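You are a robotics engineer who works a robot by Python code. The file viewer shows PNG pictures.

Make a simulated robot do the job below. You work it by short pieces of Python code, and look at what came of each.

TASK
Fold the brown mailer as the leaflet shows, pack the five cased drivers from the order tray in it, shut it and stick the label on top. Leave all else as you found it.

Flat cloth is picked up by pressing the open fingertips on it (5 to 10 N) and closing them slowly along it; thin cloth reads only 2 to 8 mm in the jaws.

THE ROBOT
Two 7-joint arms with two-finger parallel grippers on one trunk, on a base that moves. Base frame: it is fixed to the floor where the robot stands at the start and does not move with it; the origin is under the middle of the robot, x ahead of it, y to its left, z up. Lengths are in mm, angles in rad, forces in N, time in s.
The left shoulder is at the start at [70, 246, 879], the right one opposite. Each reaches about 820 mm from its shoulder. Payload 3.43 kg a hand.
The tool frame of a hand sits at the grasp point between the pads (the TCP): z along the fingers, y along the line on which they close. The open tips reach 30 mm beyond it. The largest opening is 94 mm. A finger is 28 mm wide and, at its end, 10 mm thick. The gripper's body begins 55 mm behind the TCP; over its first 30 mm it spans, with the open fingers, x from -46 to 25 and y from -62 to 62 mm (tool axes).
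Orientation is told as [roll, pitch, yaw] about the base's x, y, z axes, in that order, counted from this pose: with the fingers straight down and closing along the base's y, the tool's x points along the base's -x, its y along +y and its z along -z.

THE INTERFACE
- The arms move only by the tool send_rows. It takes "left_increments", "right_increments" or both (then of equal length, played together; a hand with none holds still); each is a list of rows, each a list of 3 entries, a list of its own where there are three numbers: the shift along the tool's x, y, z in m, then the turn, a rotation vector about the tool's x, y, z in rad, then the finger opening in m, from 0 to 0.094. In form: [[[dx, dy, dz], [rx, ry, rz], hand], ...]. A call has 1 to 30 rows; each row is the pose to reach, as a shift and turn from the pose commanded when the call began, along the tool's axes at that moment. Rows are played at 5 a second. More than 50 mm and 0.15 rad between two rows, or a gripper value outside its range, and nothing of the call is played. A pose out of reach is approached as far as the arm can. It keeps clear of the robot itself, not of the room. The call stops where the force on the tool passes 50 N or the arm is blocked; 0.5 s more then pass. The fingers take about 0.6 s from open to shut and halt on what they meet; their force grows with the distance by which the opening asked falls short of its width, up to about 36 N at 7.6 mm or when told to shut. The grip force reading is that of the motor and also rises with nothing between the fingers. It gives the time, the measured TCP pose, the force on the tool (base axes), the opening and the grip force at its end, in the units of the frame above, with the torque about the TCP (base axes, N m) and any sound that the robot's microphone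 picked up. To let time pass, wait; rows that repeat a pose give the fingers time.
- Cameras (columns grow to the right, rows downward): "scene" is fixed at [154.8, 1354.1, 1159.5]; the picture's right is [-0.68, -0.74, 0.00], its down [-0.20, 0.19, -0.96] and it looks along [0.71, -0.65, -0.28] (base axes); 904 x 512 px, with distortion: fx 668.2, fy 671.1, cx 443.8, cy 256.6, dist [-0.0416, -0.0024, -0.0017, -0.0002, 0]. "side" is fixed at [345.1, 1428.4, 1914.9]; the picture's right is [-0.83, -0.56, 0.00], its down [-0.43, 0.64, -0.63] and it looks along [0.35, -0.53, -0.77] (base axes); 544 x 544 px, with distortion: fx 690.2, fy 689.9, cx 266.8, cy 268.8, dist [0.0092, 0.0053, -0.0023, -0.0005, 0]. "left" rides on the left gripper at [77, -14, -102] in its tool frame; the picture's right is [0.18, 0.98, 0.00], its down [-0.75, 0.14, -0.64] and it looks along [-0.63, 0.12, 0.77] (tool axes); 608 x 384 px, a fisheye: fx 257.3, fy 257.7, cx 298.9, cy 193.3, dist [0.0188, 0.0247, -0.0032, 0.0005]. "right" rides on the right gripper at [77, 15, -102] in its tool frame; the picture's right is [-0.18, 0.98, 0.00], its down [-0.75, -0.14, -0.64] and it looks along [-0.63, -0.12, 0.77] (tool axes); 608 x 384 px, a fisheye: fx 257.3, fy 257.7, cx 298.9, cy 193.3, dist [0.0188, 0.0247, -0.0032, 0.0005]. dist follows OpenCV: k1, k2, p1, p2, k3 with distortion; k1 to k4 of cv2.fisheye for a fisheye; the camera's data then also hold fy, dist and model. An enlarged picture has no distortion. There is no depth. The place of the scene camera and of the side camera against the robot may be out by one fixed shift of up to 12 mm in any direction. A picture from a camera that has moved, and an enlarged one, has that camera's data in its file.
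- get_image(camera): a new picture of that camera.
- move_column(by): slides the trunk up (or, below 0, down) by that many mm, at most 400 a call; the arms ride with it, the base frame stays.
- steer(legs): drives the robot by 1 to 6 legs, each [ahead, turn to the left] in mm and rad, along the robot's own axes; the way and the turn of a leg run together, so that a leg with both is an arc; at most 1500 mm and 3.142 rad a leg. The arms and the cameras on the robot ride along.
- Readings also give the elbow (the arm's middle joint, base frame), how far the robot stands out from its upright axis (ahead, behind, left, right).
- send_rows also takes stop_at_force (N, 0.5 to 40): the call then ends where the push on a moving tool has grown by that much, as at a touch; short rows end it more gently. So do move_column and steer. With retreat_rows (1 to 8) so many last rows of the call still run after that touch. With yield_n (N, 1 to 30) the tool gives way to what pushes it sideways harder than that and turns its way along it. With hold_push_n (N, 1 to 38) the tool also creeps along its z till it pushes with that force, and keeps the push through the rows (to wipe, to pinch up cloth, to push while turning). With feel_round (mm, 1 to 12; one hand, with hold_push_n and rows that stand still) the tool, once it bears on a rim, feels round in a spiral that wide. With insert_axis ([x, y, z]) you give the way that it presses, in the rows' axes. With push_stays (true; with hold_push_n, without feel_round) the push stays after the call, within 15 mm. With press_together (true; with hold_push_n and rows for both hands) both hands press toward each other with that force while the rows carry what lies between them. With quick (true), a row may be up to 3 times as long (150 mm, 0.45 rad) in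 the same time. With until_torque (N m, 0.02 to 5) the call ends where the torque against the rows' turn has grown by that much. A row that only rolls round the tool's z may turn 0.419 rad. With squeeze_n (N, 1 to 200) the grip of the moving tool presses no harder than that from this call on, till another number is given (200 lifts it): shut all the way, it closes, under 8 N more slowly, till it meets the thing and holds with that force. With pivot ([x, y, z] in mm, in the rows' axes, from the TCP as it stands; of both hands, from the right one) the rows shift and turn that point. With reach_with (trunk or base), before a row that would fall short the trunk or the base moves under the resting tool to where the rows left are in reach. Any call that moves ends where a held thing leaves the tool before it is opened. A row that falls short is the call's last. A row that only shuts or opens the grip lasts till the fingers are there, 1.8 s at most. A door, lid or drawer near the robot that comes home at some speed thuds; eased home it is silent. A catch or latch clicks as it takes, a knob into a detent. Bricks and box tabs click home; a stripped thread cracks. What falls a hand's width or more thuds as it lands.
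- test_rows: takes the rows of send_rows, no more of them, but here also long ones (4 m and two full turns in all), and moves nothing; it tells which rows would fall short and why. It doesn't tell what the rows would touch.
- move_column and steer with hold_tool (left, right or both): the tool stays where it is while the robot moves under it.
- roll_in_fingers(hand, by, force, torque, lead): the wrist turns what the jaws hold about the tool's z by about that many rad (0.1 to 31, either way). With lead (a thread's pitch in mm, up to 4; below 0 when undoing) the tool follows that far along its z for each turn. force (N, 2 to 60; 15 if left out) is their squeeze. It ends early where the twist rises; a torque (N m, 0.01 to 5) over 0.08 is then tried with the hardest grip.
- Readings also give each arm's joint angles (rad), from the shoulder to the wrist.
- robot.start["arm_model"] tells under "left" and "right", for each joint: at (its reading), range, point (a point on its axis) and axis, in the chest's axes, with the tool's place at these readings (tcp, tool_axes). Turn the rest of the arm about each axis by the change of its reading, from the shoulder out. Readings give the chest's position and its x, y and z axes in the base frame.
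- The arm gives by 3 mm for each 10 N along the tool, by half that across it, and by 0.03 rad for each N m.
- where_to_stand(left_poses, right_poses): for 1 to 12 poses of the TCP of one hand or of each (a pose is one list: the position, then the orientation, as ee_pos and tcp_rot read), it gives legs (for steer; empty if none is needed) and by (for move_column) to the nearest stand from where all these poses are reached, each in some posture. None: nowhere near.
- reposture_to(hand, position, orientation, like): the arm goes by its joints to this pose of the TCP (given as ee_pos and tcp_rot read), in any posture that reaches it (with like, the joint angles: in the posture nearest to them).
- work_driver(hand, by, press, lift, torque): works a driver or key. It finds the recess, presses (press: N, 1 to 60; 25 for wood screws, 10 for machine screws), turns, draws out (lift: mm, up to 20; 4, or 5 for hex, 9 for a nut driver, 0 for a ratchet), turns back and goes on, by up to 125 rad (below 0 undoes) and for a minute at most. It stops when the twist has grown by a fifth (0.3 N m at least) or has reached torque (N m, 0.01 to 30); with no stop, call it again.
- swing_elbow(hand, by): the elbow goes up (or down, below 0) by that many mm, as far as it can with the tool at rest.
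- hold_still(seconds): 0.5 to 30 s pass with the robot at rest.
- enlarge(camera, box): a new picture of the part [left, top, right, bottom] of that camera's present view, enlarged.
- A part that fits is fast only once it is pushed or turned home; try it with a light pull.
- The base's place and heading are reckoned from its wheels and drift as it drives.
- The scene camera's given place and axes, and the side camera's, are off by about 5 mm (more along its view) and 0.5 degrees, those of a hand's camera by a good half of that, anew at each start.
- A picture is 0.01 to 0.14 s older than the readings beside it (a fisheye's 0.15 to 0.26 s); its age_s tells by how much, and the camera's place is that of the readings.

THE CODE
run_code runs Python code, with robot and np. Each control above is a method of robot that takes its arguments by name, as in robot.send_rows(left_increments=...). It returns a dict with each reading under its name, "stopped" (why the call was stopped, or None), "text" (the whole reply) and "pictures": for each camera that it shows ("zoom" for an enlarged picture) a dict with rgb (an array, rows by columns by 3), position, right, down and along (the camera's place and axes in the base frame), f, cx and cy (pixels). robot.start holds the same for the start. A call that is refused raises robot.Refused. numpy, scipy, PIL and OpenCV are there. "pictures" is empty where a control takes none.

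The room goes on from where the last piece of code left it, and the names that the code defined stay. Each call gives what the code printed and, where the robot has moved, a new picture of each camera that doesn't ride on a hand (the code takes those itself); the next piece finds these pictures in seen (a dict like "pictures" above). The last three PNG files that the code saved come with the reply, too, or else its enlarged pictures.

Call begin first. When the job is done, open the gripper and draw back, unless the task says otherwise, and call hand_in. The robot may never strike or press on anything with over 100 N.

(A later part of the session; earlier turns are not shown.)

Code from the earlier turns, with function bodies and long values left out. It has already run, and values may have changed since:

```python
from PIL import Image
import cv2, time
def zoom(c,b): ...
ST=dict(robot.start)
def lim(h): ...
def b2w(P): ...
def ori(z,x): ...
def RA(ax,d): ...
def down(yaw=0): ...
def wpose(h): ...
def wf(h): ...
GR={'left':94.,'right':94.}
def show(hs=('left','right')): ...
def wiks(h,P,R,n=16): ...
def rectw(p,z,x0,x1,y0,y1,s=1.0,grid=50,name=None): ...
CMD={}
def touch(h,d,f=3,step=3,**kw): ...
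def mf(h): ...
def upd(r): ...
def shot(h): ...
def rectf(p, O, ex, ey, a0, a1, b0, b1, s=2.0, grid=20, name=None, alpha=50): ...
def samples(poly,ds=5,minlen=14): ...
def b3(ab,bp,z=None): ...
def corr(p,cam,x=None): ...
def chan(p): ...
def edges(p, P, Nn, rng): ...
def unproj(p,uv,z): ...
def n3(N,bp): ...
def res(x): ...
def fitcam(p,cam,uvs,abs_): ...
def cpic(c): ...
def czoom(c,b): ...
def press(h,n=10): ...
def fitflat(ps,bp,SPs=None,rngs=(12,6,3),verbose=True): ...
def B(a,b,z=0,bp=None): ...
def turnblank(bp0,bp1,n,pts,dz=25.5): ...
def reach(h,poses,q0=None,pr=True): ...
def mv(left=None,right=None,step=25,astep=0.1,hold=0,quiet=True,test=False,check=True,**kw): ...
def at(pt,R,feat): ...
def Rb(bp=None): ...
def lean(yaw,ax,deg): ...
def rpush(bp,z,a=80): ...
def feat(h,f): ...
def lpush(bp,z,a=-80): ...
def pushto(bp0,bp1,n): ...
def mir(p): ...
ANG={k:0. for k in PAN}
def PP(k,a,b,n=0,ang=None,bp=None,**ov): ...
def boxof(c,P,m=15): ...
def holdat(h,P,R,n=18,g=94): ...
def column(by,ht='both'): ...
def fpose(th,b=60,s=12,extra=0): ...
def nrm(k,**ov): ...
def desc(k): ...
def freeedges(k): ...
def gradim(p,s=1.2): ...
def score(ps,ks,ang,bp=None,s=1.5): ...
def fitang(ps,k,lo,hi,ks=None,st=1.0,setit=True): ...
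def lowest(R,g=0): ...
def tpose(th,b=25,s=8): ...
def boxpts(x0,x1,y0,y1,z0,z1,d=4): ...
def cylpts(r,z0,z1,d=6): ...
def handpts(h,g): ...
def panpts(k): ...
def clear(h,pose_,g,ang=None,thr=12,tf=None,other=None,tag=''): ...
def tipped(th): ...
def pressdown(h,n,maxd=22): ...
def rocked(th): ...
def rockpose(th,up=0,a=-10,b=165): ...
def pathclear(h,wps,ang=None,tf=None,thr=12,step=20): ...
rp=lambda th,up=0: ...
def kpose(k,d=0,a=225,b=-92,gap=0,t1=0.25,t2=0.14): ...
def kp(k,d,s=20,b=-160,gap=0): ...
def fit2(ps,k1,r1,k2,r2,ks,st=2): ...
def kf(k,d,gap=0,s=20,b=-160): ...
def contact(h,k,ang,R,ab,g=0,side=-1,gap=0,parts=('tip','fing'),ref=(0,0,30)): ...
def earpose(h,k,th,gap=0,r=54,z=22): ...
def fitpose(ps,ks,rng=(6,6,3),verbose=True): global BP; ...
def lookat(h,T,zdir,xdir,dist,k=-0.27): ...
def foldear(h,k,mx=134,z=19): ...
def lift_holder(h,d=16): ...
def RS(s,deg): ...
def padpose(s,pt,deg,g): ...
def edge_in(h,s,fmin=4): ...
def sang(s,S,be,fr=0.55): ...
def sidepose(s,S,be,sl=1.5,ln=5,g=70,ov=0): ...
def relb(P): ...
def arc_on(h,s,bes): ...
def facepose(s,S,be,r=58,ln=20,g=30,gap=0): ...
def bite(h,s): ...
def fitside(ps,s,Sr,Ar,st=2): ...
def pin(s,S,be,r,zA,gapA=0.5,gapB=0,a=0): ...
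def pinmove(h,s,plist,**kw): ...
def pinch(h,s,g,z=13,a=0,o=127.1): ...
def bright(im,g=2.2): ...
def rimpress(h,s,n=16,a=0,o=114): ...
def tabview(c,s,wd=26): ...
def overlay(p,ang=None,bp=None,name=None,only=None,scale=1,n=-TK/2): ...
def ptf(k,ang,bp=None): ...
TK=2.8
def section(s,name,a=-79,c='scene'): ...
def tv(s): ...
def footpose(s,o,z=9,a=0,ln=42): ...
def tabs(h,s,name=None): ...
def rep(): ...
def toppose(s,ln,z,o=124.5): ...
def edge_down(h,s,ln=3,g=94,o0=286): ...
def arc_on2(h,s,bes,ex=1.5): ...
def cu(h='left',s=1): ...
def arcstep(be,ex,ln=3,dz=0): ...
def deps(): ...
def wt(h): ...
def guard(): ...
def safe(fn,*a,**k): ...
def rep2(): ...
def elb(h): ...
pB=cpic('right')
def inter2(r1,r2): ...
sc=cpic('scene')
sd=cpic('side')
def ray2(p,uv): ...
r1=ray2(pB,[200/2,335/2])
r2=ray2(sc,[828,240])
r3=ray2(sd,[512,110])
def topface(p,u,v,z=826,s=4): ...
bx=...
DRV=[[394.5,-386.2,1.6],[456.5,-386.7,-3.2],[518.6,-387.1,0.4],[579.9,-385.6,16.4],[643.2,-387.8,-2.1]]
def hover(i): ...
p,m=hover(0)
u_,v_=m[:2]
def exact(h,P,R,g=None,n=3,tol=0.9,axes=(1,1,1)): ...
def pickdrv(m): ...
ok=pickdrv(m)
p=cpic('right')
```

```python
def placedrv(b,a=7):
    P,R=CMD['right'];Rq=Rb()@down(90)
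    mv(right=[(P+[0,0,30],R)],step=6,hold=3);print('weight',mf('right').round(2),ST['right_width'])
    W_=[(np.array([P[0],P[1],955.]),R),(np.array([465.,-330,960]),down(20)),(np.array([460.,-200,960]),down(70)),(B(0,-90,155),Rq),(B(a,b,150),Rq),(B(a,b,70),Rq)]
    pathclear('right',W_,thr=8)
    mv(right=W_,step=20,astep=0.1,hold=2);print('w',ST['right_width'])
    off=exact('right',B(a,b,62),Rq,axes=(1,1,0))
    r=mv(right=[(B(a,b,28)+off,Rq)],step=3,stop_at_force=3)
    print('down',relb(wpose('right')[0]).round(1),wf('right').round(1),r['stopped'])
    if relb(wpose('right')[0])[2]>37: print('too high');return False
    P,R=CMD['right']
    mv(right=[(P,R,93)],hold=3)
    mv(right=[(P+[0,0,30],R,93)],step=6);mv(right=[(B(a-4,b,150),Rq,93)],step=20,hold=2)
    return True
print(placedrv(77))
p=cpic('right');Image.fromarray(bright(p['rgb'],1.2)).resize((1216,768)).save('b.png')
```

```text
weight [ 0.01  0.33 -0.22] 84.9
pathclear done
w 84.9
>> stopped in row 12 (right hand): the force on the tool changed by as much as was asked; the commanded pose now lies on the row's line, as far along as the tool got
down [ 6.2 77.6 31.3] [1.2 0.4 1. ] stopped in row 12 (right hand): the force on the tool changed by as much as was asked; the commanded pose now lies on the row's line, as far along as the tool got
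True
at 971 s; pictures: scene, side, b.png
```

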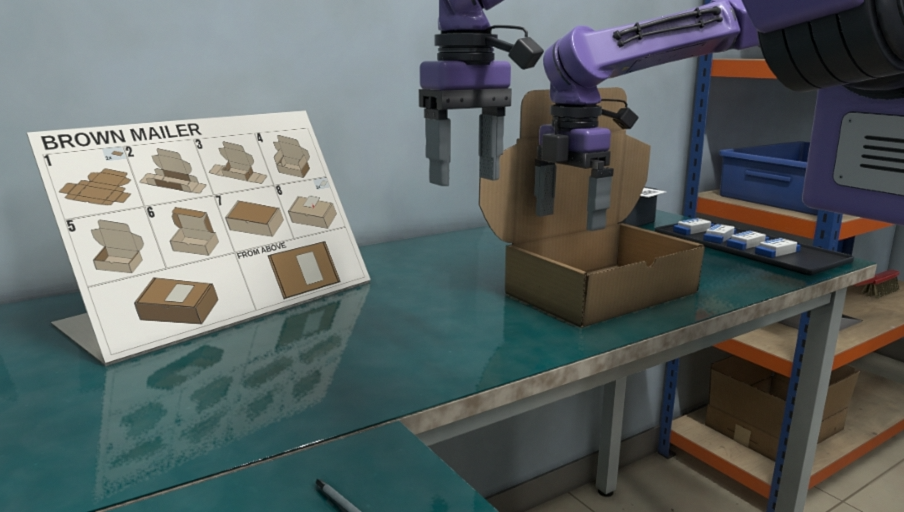

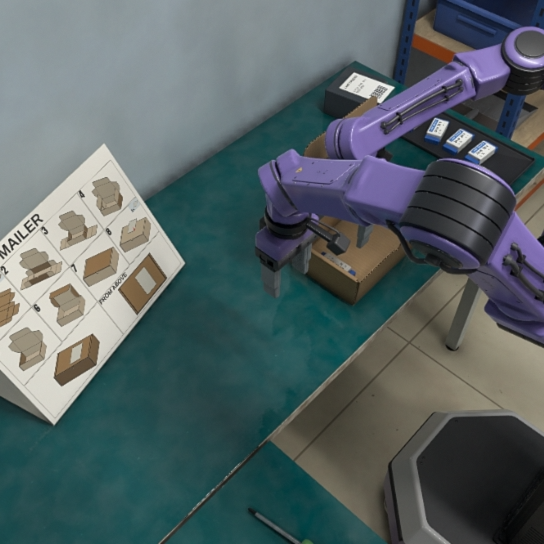

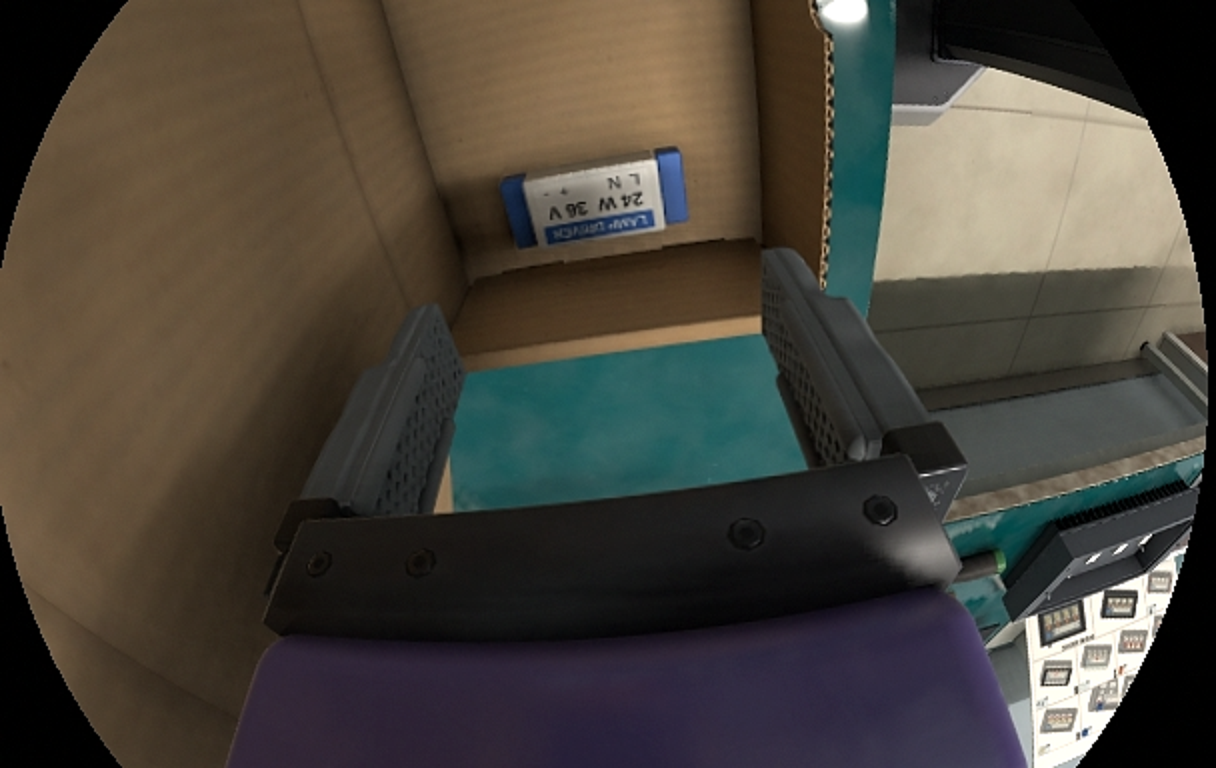

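```python
def back_to_tray():
    Rq=Rb()@down(90)
    mv(right=[(B(0,-90,155),Rq,94),(np.array([460.,-200,960]),down(70),94),(np.array([465.,-330,960]),down(20),94)],step=28,astep=0.13)
def cycle(i,b):
    back_to_tray();p,m=hover(i)
    if abs(m[3]-60)>3 or abs(m[4]-35)>3 or np.hypot(m[0]-DRV[i][0],m[1]-DRV[i][1])>6: print('odd');return False
    if not pickdrv(m): return False
    return placedrv(b)
ok=cycle(1,38) and cycle(2,-1)
print(ok)
p=cpic('right');Image.fromarray(bright(p['rgb'],1.2)).resize((1216,768)).save('b.png')
```

```text
drv 1 [ 456.8 -385.8   -2.9   60.1   35.1] elb [ 174. -518. 1207.] tcp [ 456.6 -386.9  887.6]
above [ 457.5 -386.   855.2] [1.  0.4 0. ]
down [ 457.2 -385.6  838.9] [ 0.7  0.3 -0.6] None
w 84.9 gf 28.0 [-0.1  0.1  0.1] [ 457.3 -385.7  839.3]
weight [ 0.26 -0.04 -0.29] 84.9
pathclear done
w 84.9
>> stopped in row 12 (right hand): the force on the tool changed by as much as was asked; the commanded pose now lies on the row's line, as far along as the tool got
down [ 7.6 36.9 34. ] [0.6 0.7 0. ] stopped in row 12 (right hand): the force on the tool changed by as much as was asked; the commanded pose now lies on the row's line, as far along as the tool got
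drv 2 [ 518.1 -385.7    0.9   60.    35. ] elb [ 228. -489. 1207.] tcp [ 517.9 -384.7  885.8]
above [ 518.7 -386.3  854.6] [ 1.1 -1.   0. ]
down [ 518.8 -386.7  839.5] [-0.8  0.1  0.3] None
w 85.0 gf 28.5 [-0.   0.   0.1] [ 518.9 -386.7  839.2]
weight [-0.07  0.14 -0.34] 85.0
pathclear done
w 85.0
>> stopped in row 12 (right hand): the force on the tool changed by as much as was asked; the commanded pose now lies on the row's line, as far along as the tool got
down [ 7.9  0.1 34.4] [ 0.4  0.4 -0.5] stopped in row 12 (right hand): the force on the tool changed by as much as was asked; the commanded pose now lies on the row's line, as far along as the tool got
True
at 1033 s; pictures: scene, side, b.png
```

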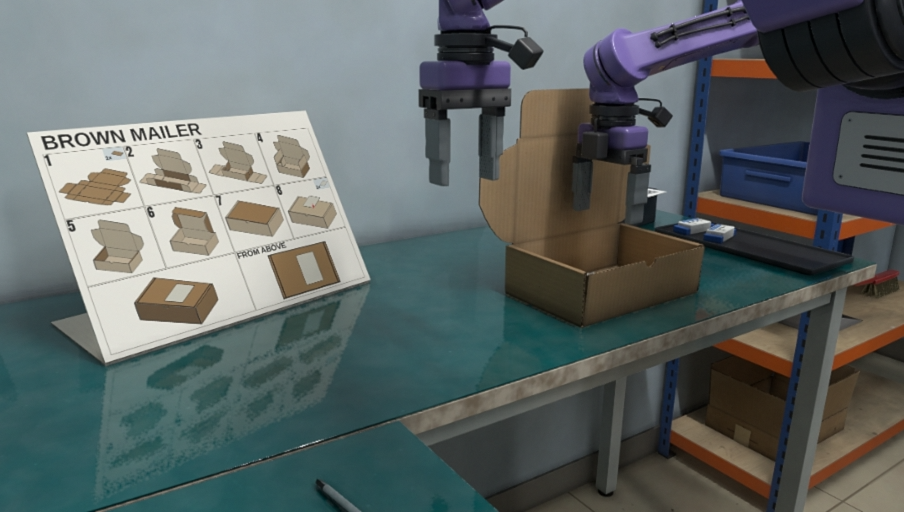

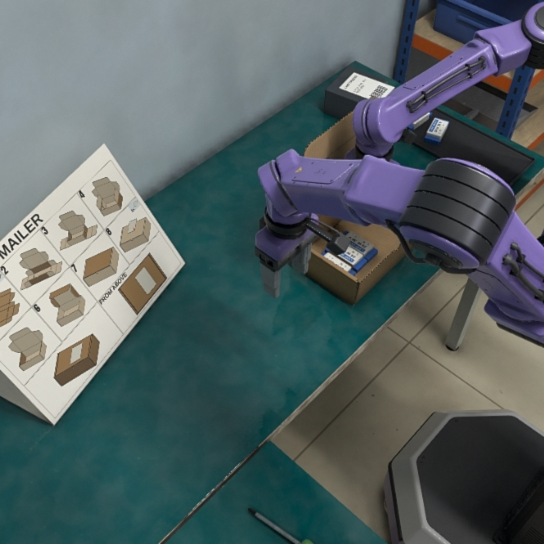

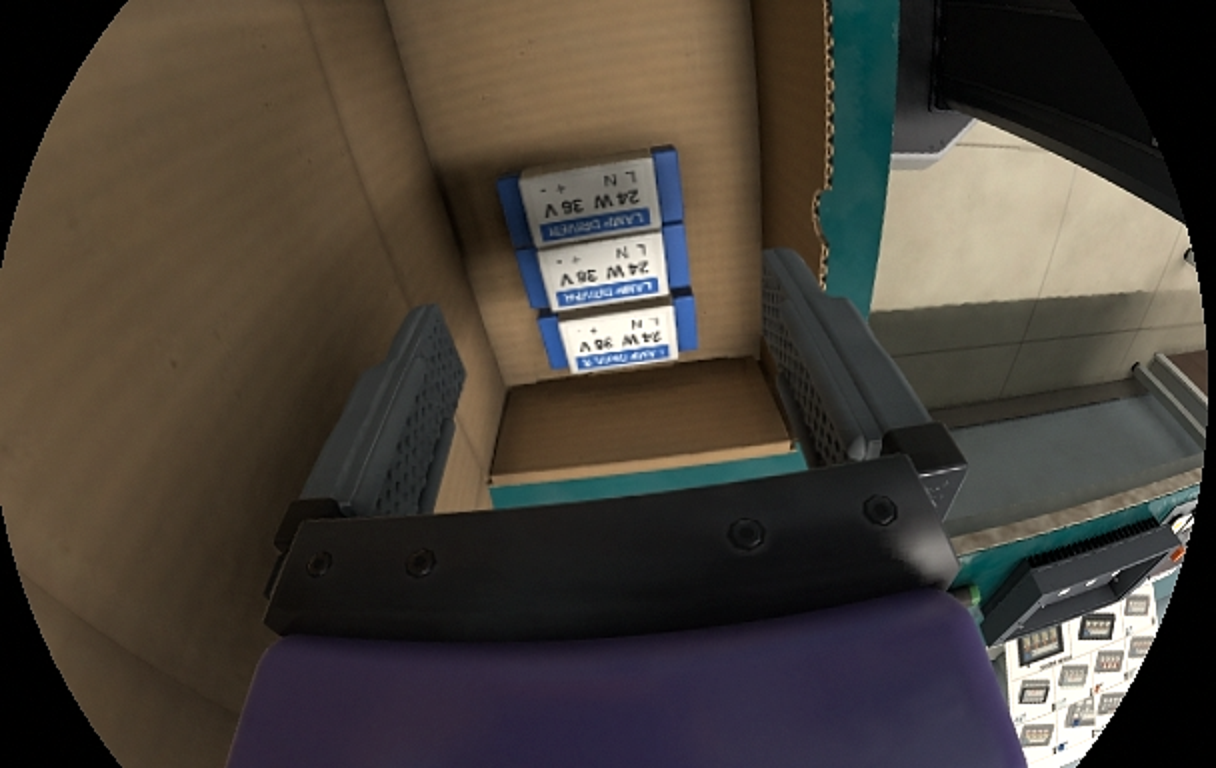

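```python
ok=cycle(3,-39.5)
if ok:
    back_to_tray();p,m=hover(4);pL=p
    Image.fromarray(bright(p['rgb'],1.2)).resize((1216,768)).save('a.png')
    ok=abs(m[3]-60)<3 and abs(m[4]-35)<3 and pickdrv(m) and placedrv(-78.5)
print(ok)
p=cpic('right');Image.fromarray(bright(p['rgb'],1.2)).resize((1216,768)).save('b.png')
```

```text
drv 3 [ 579.  -385.2   16.3   60.3   35. ] elb [ 276. -451. 1200.] tcp [ 581.1 -383.4  885.2]
above [ 579.7 -385.2  853.8] [0. 0. 0.]
down [ 578.6 -385.6  836.8] [ 0.5 -0.4 -0.3] None
w 85.1 gf 28.5 [ 0.  -0.   0.1] [ 578.5 -385.7  836.7]
weight [-0.05  0.01 -0.38] 85.1
pathclear done
w 85.1
>> stopped in row 12 (right hand): the force on the tool changed by as much as was asked; the commanded pose now lies on the row's line, as far along as the tool got
down [  7.1 -41.   31.9] [0.2 0.1 0.4] stopped in row 12 (right hand): the force on the tool changed by as much as was asked; the commanded pose now lies on the row's line, as far along as the tool got
drv 4 [ 643.9 -386.7   -2.4   60.1   35.1] elb [ 321. -388. 1179.] tcp [ 641.4 -387.6  885.1]
above [ 645.  -387.   855.1] [ 2.6 -0.6  0. ]
down [ 646.9 -385.3  837.5] [-0.5  0.5 -0.3] None
w 85.0 gf 28.3 [-0.3  0.   0.2] [ 646.9 -385.3  837.4]
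weight [-0.25 -0.01 -0.7 ] 85.0
pathclear done
w 85.0
>> stopped in row 12 (right hand): the force on the tool changed by as much as was asked; the commanded pose now lies on the row's line, as far along as the tool got
down [  6.7 -76.3  35.6] [-0.1 -0.5 -0.3] stopped in row 12 (right hand): the force on the tool changed by as much as was asked; the commanded pose now lies on the row's line, as far along as the tool got
True
at 1095 s; pictures: scene, side, a.png, b.png
```

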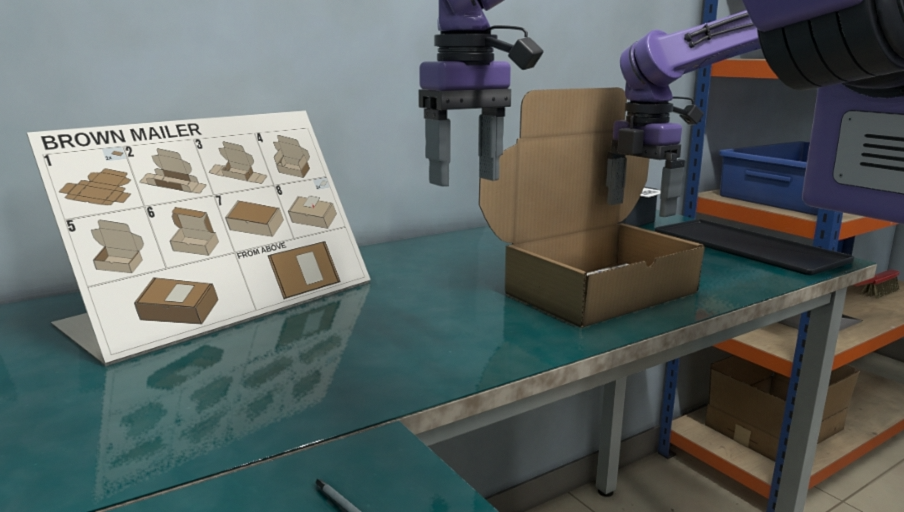

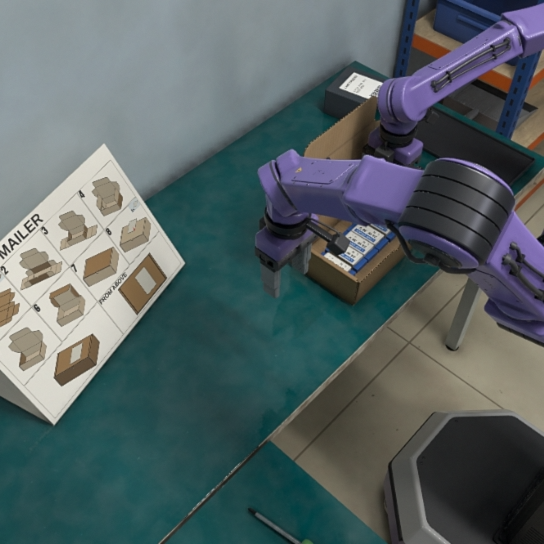

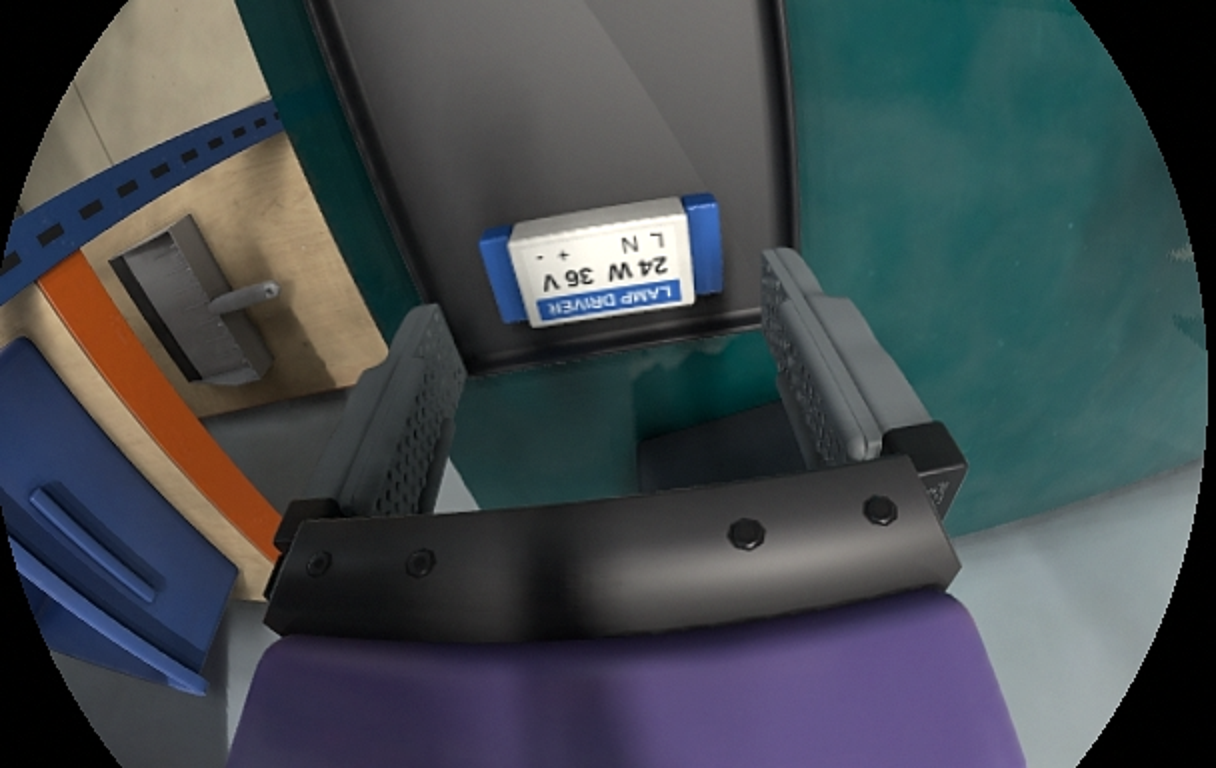

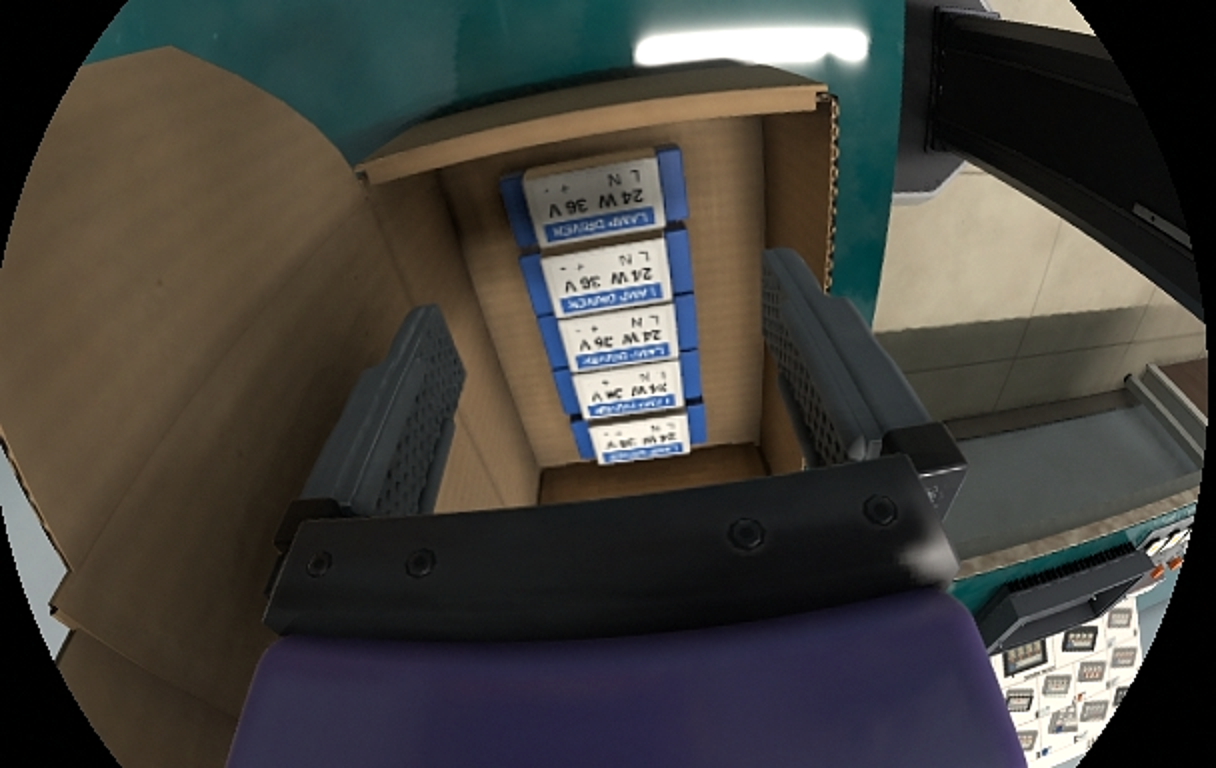

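```python
guard()
mv(right=[(B(-20,-110,250),Rb()@down(90),94),(B(-20,-130,370),Rb()@down(90),0)],step=22,hold=3)
ps_=[cpic('left'),cpic('right'),cpic('scene'),cpic('side')]
fitpose(ps_,['F','base','K','SR','SL'])
fitang(ps_,'D',-8,10,['D','T','DL','DR'],0.5);fitang(ps_,'T',-8,8);fitang(ps_,'DL',-10,10);fitang(ps_,'DR',-10,10)
def forkpose(s,th,r0=22,lam=88,phi=22,g=7,ang=None):
    k='DL' if s>0 else 'DR';an=dict(ANG if ang is None else ang,**{k:th});Rk,t=ptf(k,an)
    rho=Rk@np.array([0,s,0.]);up=Rk@np.array([1.,0,0]);c,sn=np.cos(np.radians(phi)),np.sin(np.radians(phi))
    R=ori(-(c*rho+sn*up),sn*rho-c*up);return (at(PP(k,157+lam,s*(115+r0),0,an),R,[0,0,30]),R,g)
def tpush(T,r=50,b=40,ln=0,gap=0,ang=None):
    an=dict(ANG if ang is None else ang,T=T);R=Rb()@RA([0,1,0],-ln)@down(90)
    return (at(PP('T',316+r,b,-TK/2-gap,an),R,[0,9.5,30]),R,0)
w_=tpush(0);print(relb(w_[0]),w_[1].round(2));w_=tpush(100,ln=20);print(relb(w_[0]),w_[1].round(2))
print(lim('left') if callable(lim) else lim)
for w_ in(forkpose(1,0,90,100,10),forkpose(1,0,-10,100,8),forkpose(1,50),forkpose(1,100)):
    print(relb(w_[0]).round(0));wiks('left',w_[0],w_[1])
show()
```

```text
restoring m
pose [480.3  44.9   1.9] 696.4
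D = 2.0 score 285.9 median 144.8
T = -1.0 score 114.3 median 84.0
DL = -3.0 score 44.4 median 38.6
DR = 1.0 score 90.7 median 64.2
[ 90.07   40.    313.081] [[ 0.03 -1.    0.  ]
 [-1.   -0.03  0.  ]
 [ 0.    0.   -1.  ]]
[ 29.361  40.    256.338] [[ 0.03 -0.94  0.34]
 [-1.   -0.03  0.01]
 [-0.   -0.34 -0.94]]
[[-1.152  2.967]
 [-0.401  2.566]
 [-2.566  2.566]
 [ 0.035  2.513]
 [-2.862  2.862]
 [-2.862  2.862]
 [-3.002  3.002]]
[ 81. 235. 179.]
    [ 1.84  0.82  0.49  1.17  1.06 -1.71 -1.74] 1.13 [ 276.  448. 1214.]
    [ 0.96  1.02  2.    1.17  0.12 -1.67 -1.27] 0.57 [ 220.  477. 1094.]
    [1.3  1.04 1.46 1.17 2.56 1.62 0.73] 0.3 [ 233.  480. 1136.]
    [ 1.93  0.48 -0.05  1.17 -2.76  2.01  0.  ] 0.1 [ 319.  381. 1247.]
[ 81. 135. 178.]
    [ 1.86  0.69  0.5   1.34  1.11 -1.47 -1.92] 1.09 [ 299.  419. 1226.]
    [ 1.22  0.96  1.57  1.34  0.24 -1.32 -1.51] 0.99 [ 248.  465. 1119.]
    [1.12 0.96 1.71 1.34 2.54 1.33 0.94] 0.32 [ 243.  465. 1106.]
    [ 1.95  0.48  0.19  1.34 -2.64  1.66  0.17] 0.22 [ 321.  374. 1254.]
[ 43. 147. 173.]
    [ 1.37  1.37  1.34  2.18 -0.09  0.23 -1.83] 0.34 [ 153.  523. 1161.]
    [ 2.35  0.05 -0.16  2.18 -1.26  1.34 -0.19] 0.34 [ 295.  264. 1368.]
    [ 0.89  1.36  1.84  2.18  0.26  0.24 -2.25] 0.34 [ 142.  523. 1136.]
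    [ 2.11  1.2   0.52  2.18  2.48 -0.34  2.35] 0.34 [ 184.  510. 1223.]
    [ 2.37  0.2  -0.1   2.18  2.55 -1.22 -2.71] 0.29 [ 287.  305. 1368.]
[ 32. 106. 172.]
    [ 0.65  0.78  1.99  2.24 -0.88  1.87 -2.33] 0.27 [ 216.  428. 1013.]
    [ 1.38  0.81  1.28  2.24 -0.63  1.96 -1.93] 0.27 [ 284.  435. 1135.]
    [ 2.23  0.14  0.49  2.24  0.05  1.62 -0.94] 0.27 [ 313.  272. 1341.]
    [ 2.37 -0.17  0.37  2.24 -2.09 -1.4  -2.94] 0.06 [ 286.  186. 1369.]
L P [ 431.1  339.7 1041.3] z [-0.  0. -1.] x [-1.   -0.01  0.  ] F [ 0.6 -0.4  0.2] T [ 0.01 -0.02 -0.01] w 60.0 q [ 2.9   0.58 -0.02  2.05 -0.42 -1.1   0.6 ]
R P [ 467.5  -86.7 1172.2] z [-0.   -0.01 -1.  ] x [ 0.03 -1.    0.  ] F [ 0.   0.4 -1.1] T [ 0.   -0.01  0.  ] w 0.0 q [ 2.22  0.53  1.3   1.67 -0.38 -1.96  0.11]
at 1098 s; pictures: scene, side
```

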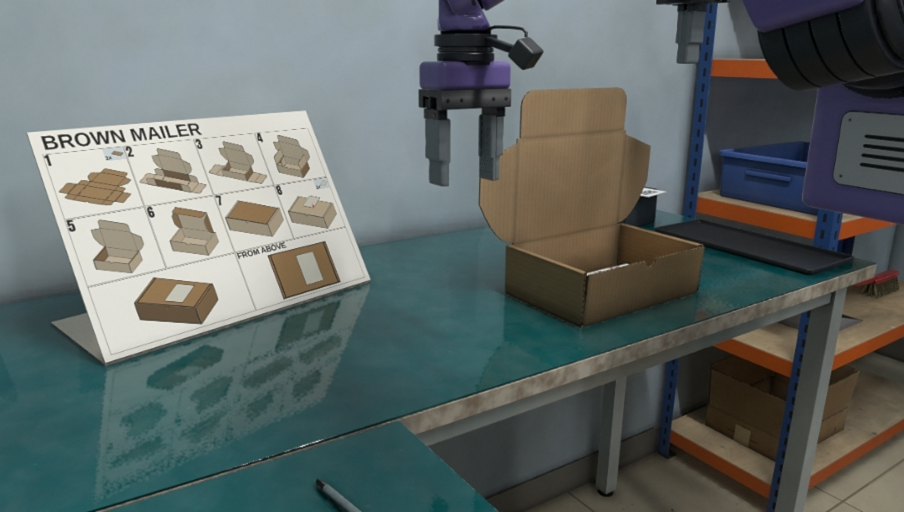

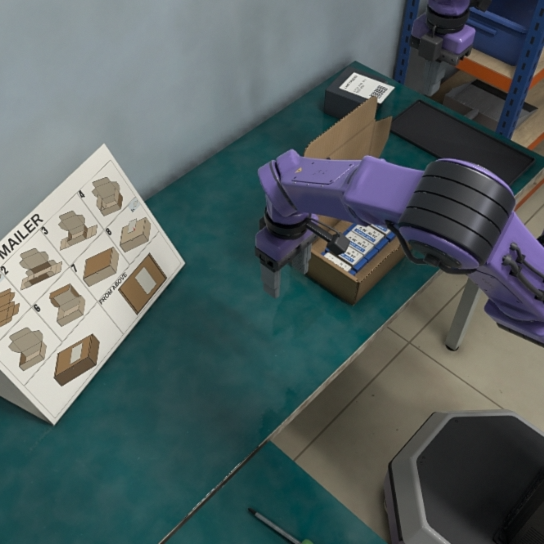

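```python
sc=ps_[2]
print([b2w(unproj(sc,uv_,800.)[0]).round(0) for uv_ in([105,362],[370,281])])
ANG.update(T=0,DL=-1,DR=0.5)
HL=forkpose(1,0,-10,103,6,24)
WL=[(np.array([470.,350,1050]),down(-45),40),(np.array([510.,340,1030]),Rb()@RA([1,0,0],-35)@down(-90),30),forkpose(1,0,100,103,6,24),HL]
mv(left=WL,test=True);pathclear('left',WL,thr=12)
TP=[tpush(0,gap=8)]+[tpush(T_,ln=l_) for T_,l_ in((0,0),(15,2),(30,5),(45,8),(60,12),(75,16),(90,20),(103,22))]
WR=[(B(30,-20,385),Rb()@down(90),0),(TP[0][0]+[0,0,55],TP[0][1],0)]+TP
mv(right=WR,test=True)
for (T_,w_) in zip((0,0,15,30,45,60,75,90,103),TP): clear('right',w_,0,ang=dict(ANG,T=T_),thr=12,other=('left',HL[:2],3),tag=str(T_))
```

```text
[array([633., 728., 800.]), array([732., 319., 800.])]
every row is in reach
 seg 3 tip-D 11, tip-DL 9, fing-DL 9, body-DL 6
pathclear done
right hand would fall short: row 9, 10, 11 (row 9: joint 2 at its end (1 is at the shoulder); short by 10.0 mm and 0.0 rad; another posture of the arm reaches the last pose; with reach_with the robot looks for a place from which the rows are in reach)
0 right tip-T 8, fing-T 11, hands 105
0 right tip-T -0, fing-T 10, hands 104
15 right tip-T -0, fing-T 11, hands 103
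30 right tip-T -0, hands 100
45 right tip-T -0, hands 95
60 right tip-T -0, hands 88
75 right tip-T -0, hands 81
90 right tip-T 0, hands 73
103 right tip-T 0, hands 66
at 1098 s; pictures: scene, side
```

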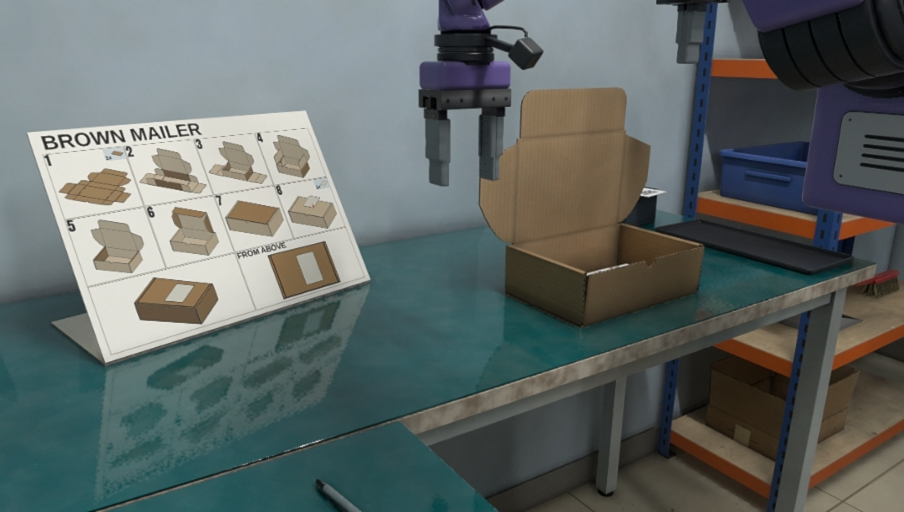

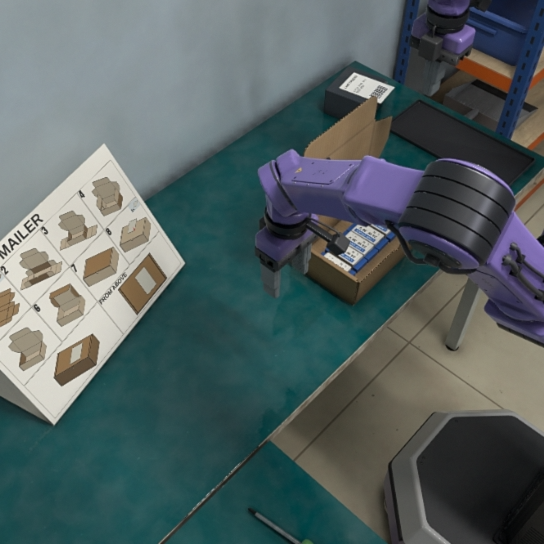

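```python
for bT in (20,5,-10):
    TP=[tpush(0,gap=8,b=bT)]+[tpush(T_,ln=l_,b=bT) for T_,l_ in((0,0),(15,2),(30,5),(45,8),(60,12),(75,16),(90,20),(103,22))]
    WR=[(B(30,-40,365),Rb()@down(90),0),(TP[0][0]+[0,0,42],TP[0][1],0)]+TP
    r=mv(right=WR,test=True)
    if 'every row' in r['text']:break
print(bT)
mv(left=WL[:3],step=20,astep=0.1,hold=3);print(elb('left'))
p=cpic('left');fitang([p,cpic('scene')],'DL',-10,10,st=0.5)
overlay(p,ANG,name='a.png',scale=2)
```

```text
every row is in reach
20
[ 252.  473. 1171.]
DL = -4.0 score 46.6 median 26.5
at 1104 s; pictures: scene, side, a.png
```

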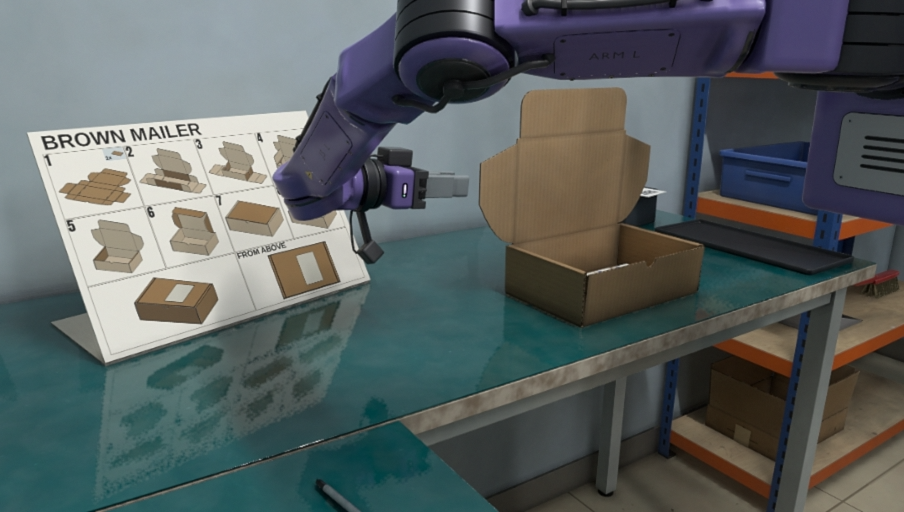

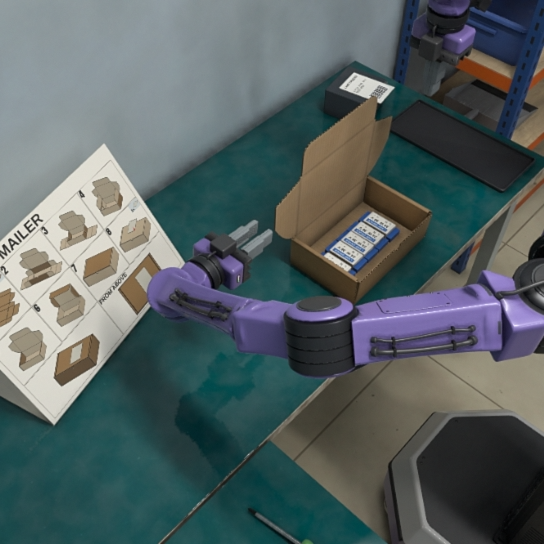

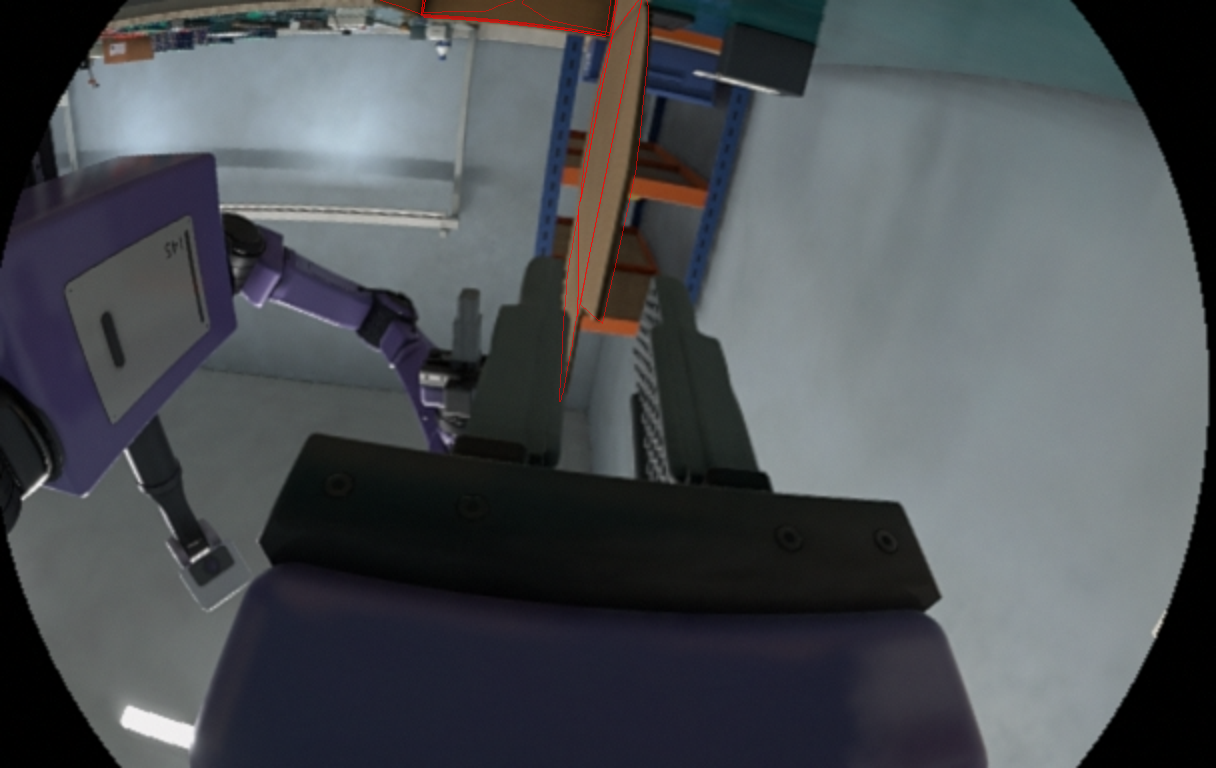

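```python
HL=forkpose(1,-1,-9,103,6,26)
mv(left=[forkpose(1,-1,75,103,6,26)],step=10,hold=2)
r=mv(left=[HL],step=5,hold=1,stop_at_force=4);print(r['stopped'],relb(feat('left',[0,0,30])).round(1),wf('left').round(1))
if not r['stopped']:
    mv(left=[(*CMD['left'],12)],hold=2);mv(left=[(*CMD['left'],0)],hold=4);print(ST['left_width'],ST['left_grasp_force'],mf('left').round(1))
    fl0=mf('left').copy()
    mv(right=WR[:3],step=15,hold=3);fr0=mf('right').copy();print(elb('right'),relb(feat('right',[0,9.5,30])).round(1))
p=cpic('left');overlay(p,ANG,name='a.png',scale=2)
```

```text
None [ 81.6 105.8 176.7] [ 0.1  0.8 -0.8]
6.1 35.8 [1.5 0.5 0.9]
[ 333. -157. 1273.] [ 88.7  20.2 281.2]
at 1116 s; pictures: scene, side, a.png
```

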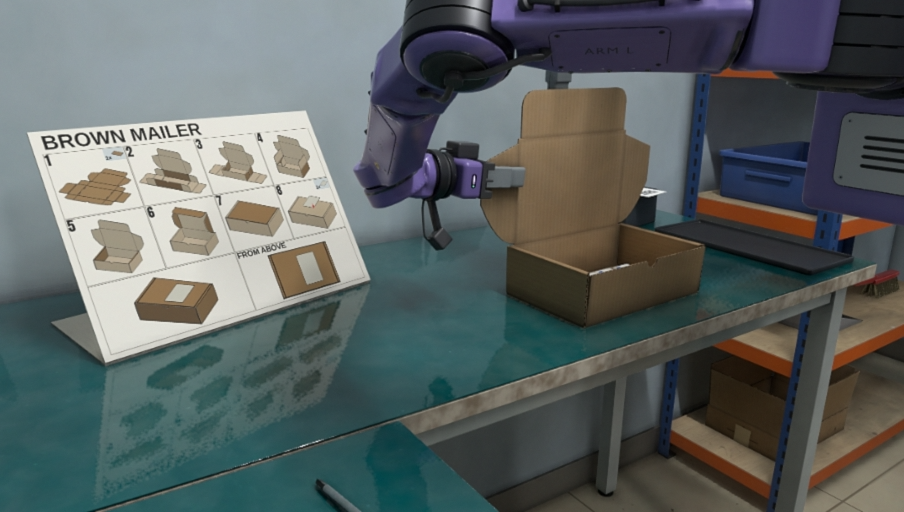

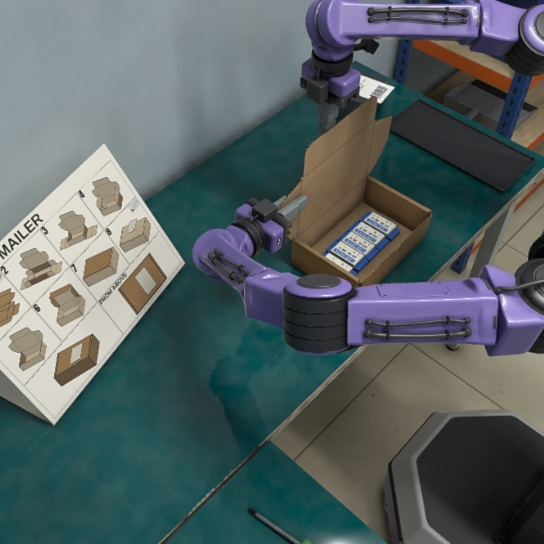

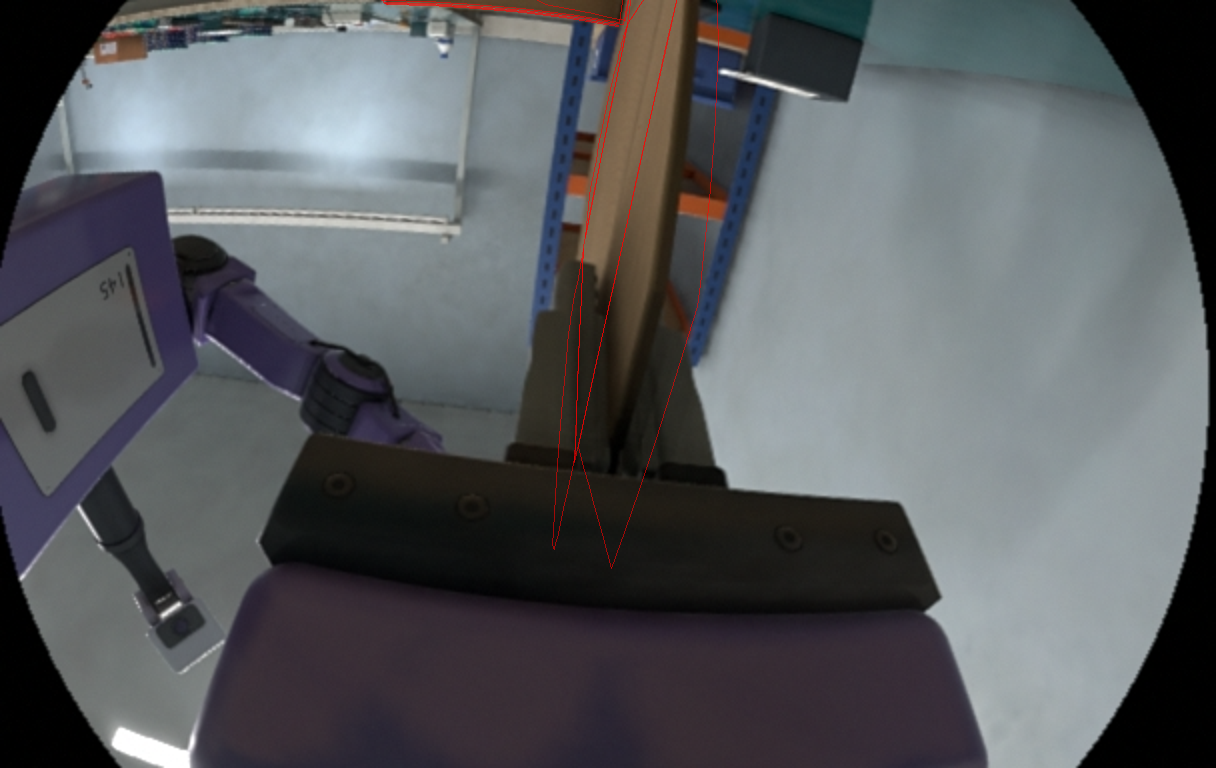

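```python
ANG['DL']=-1
def tpush(T,r=50,b=62,ln=0,gap=0,ang=None,sl=18):
    an=dict(ANG if ang is None else ang,T=T);R=Rb()@RA([0,1,0],-ln)@RA([1,0,0],sl)@down(90)
    return (at(PP('T',316+r,b,-TK/2-gap,an),R,[12,9.5,30]),R,0)
TS=((0,0),(15,2),(30,5),(45,8),(60,12),(75,16),(90,20),(103,22))
TP=[tpush(0,gap=8)]+[tpush(T_,ln=l_) for T_,l_ in TS]
mv(right=TP,test=True)
for (T_,l_),w_ in zip(TS,TP[1:]): clear('right',w_,0,ang=dict(ANG,T=T_),thr=10,other=('left',HL[:2],6),tag=str(T_))
mv(right=TP[:1],step=8,astep=0.06,hold=3);fr0=mf('right').copy()
mv(right=TP[1:4],step=4,hold=2);print((mf('right')-fr0).round(1),(mf('left')-fl0).round(1))
mv(right=TP[4:5],step=4,hold=2);print((mf('right')-fr0).round(1),(mf('left')-fl0).round(1))
ps_=[cpic('left'),cpic('right'),cpic('scene'),cpic('side')]
fitpose(ps_[2:],['F','base','SR','SL']);fit2(ps_[2:],'D',(-4,14),'T',(20,60),['D','T','DR'],1)
overlay(ps_[2],ANG,name='a.png',scale=1.5)
```

```text
every row is in reach
0 right tip-T -0, fing-T 7, hands 100
15 right tip-T -0, fing-T 8, hands 99
30 right tip-T -0, hands 96
45 right tip-T -1, hands 90
60 right tip-T -1, hands 82
75 right tip-T -1, hands 74
90 right tip-T -0, hands 64
103 right tip-T -0, hands 54
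[5.3 3.7 3.2] [-8.1 -1.7  0.9]
[3.9 2.4 3.8] [-7.  -0.5  0.1]
pose [478.2  45.4   2.7] 374.3
D 3.0 T 39.0
at 1122 s; pictures: scene, side, a.png
```

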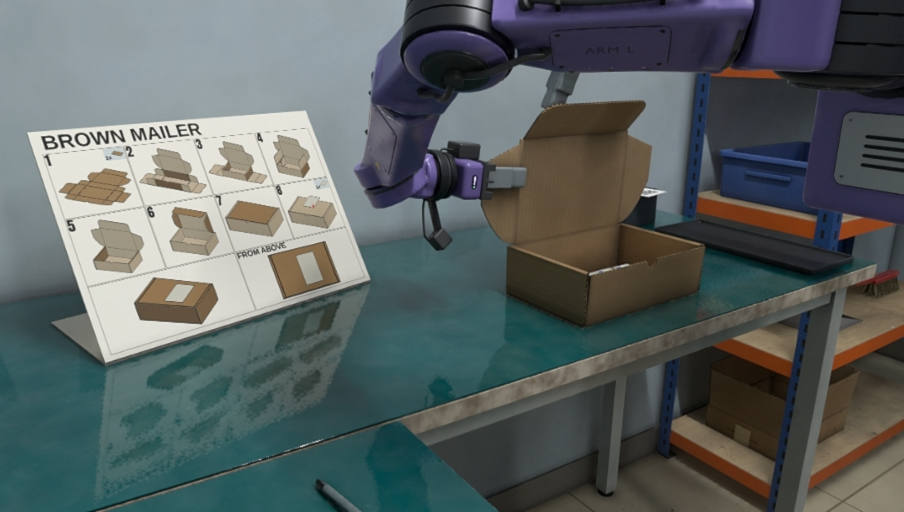

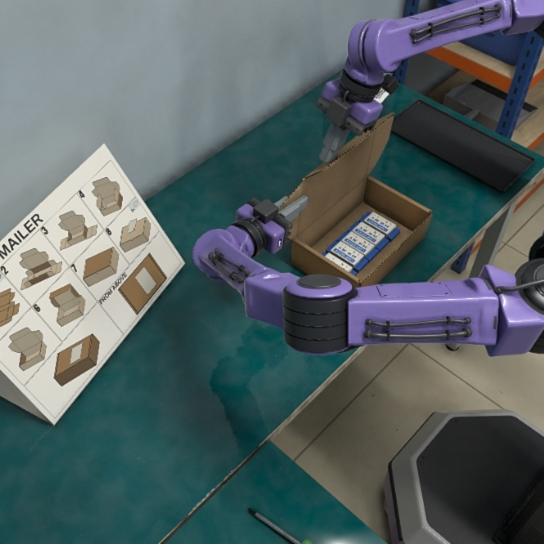

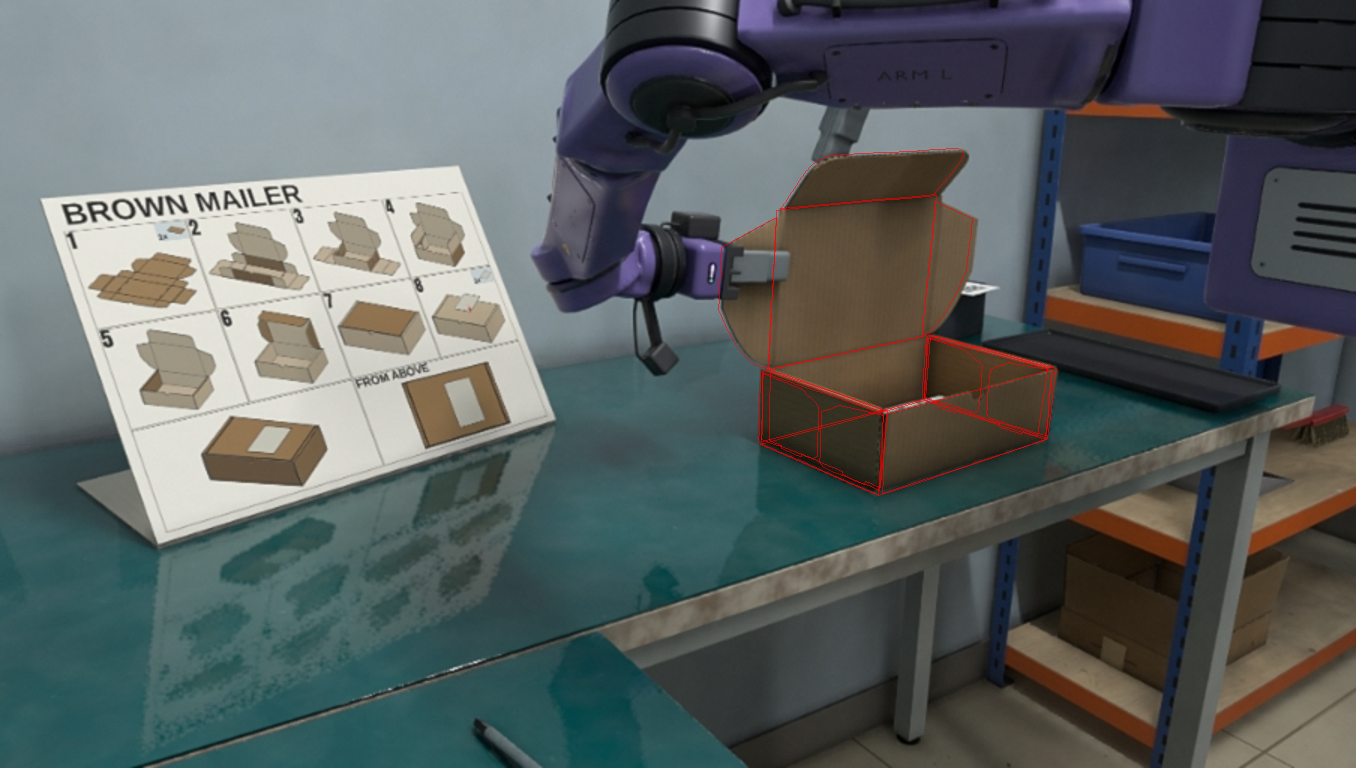

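```python
for seg in(((55,11),(68,14)),((80,17),(92,20)),((104,22),)):
    mv(right=[tpush(T_,ln=l_) for T_,l_ in seg],step=4,hold=2);print(seg[-1],(mf('right')-fr0).round(1),(mf('left')-fl0).round(1))
ps_=[cpic('scene'),cpic('side')]
fitpose(ps_,['F','base','SR','SL']);fit2(ps_,'D',(-4,14),'T',(85,120),['D','T','DR'],1)
overlay(ps_[0],ANG,name='a.png',scale=1.5)
mv(right=[tpush(T_,ln=l_) for T_,l_ in((90,20),(75,16),(62,12),(52,10))]+[tpush(52,ln=10,gap=20)],step=5,hold=2)
ps_=[cpic('scene'),cpic('side')]
fit2(ps_,'D',(-4,14),'T',(50,90),['D','T','DR'],1)
```

```text
(68, 14) [5.6 1.7 3.1] [-6.6 -2.1  0.5]
(92, 20) [ 3.9 -0.7  4.4] [-4.4 -1.2 -0. ]
(104, 22) [2.3 2.3 4.3] [-2.9 -1.9 -0.7]
pose [475.5  47.9   0.1] 364.0
D 3.0 T 100.0
D 2.0 T 66.0
at 1131 s; pictures: scene, side, a.png
```

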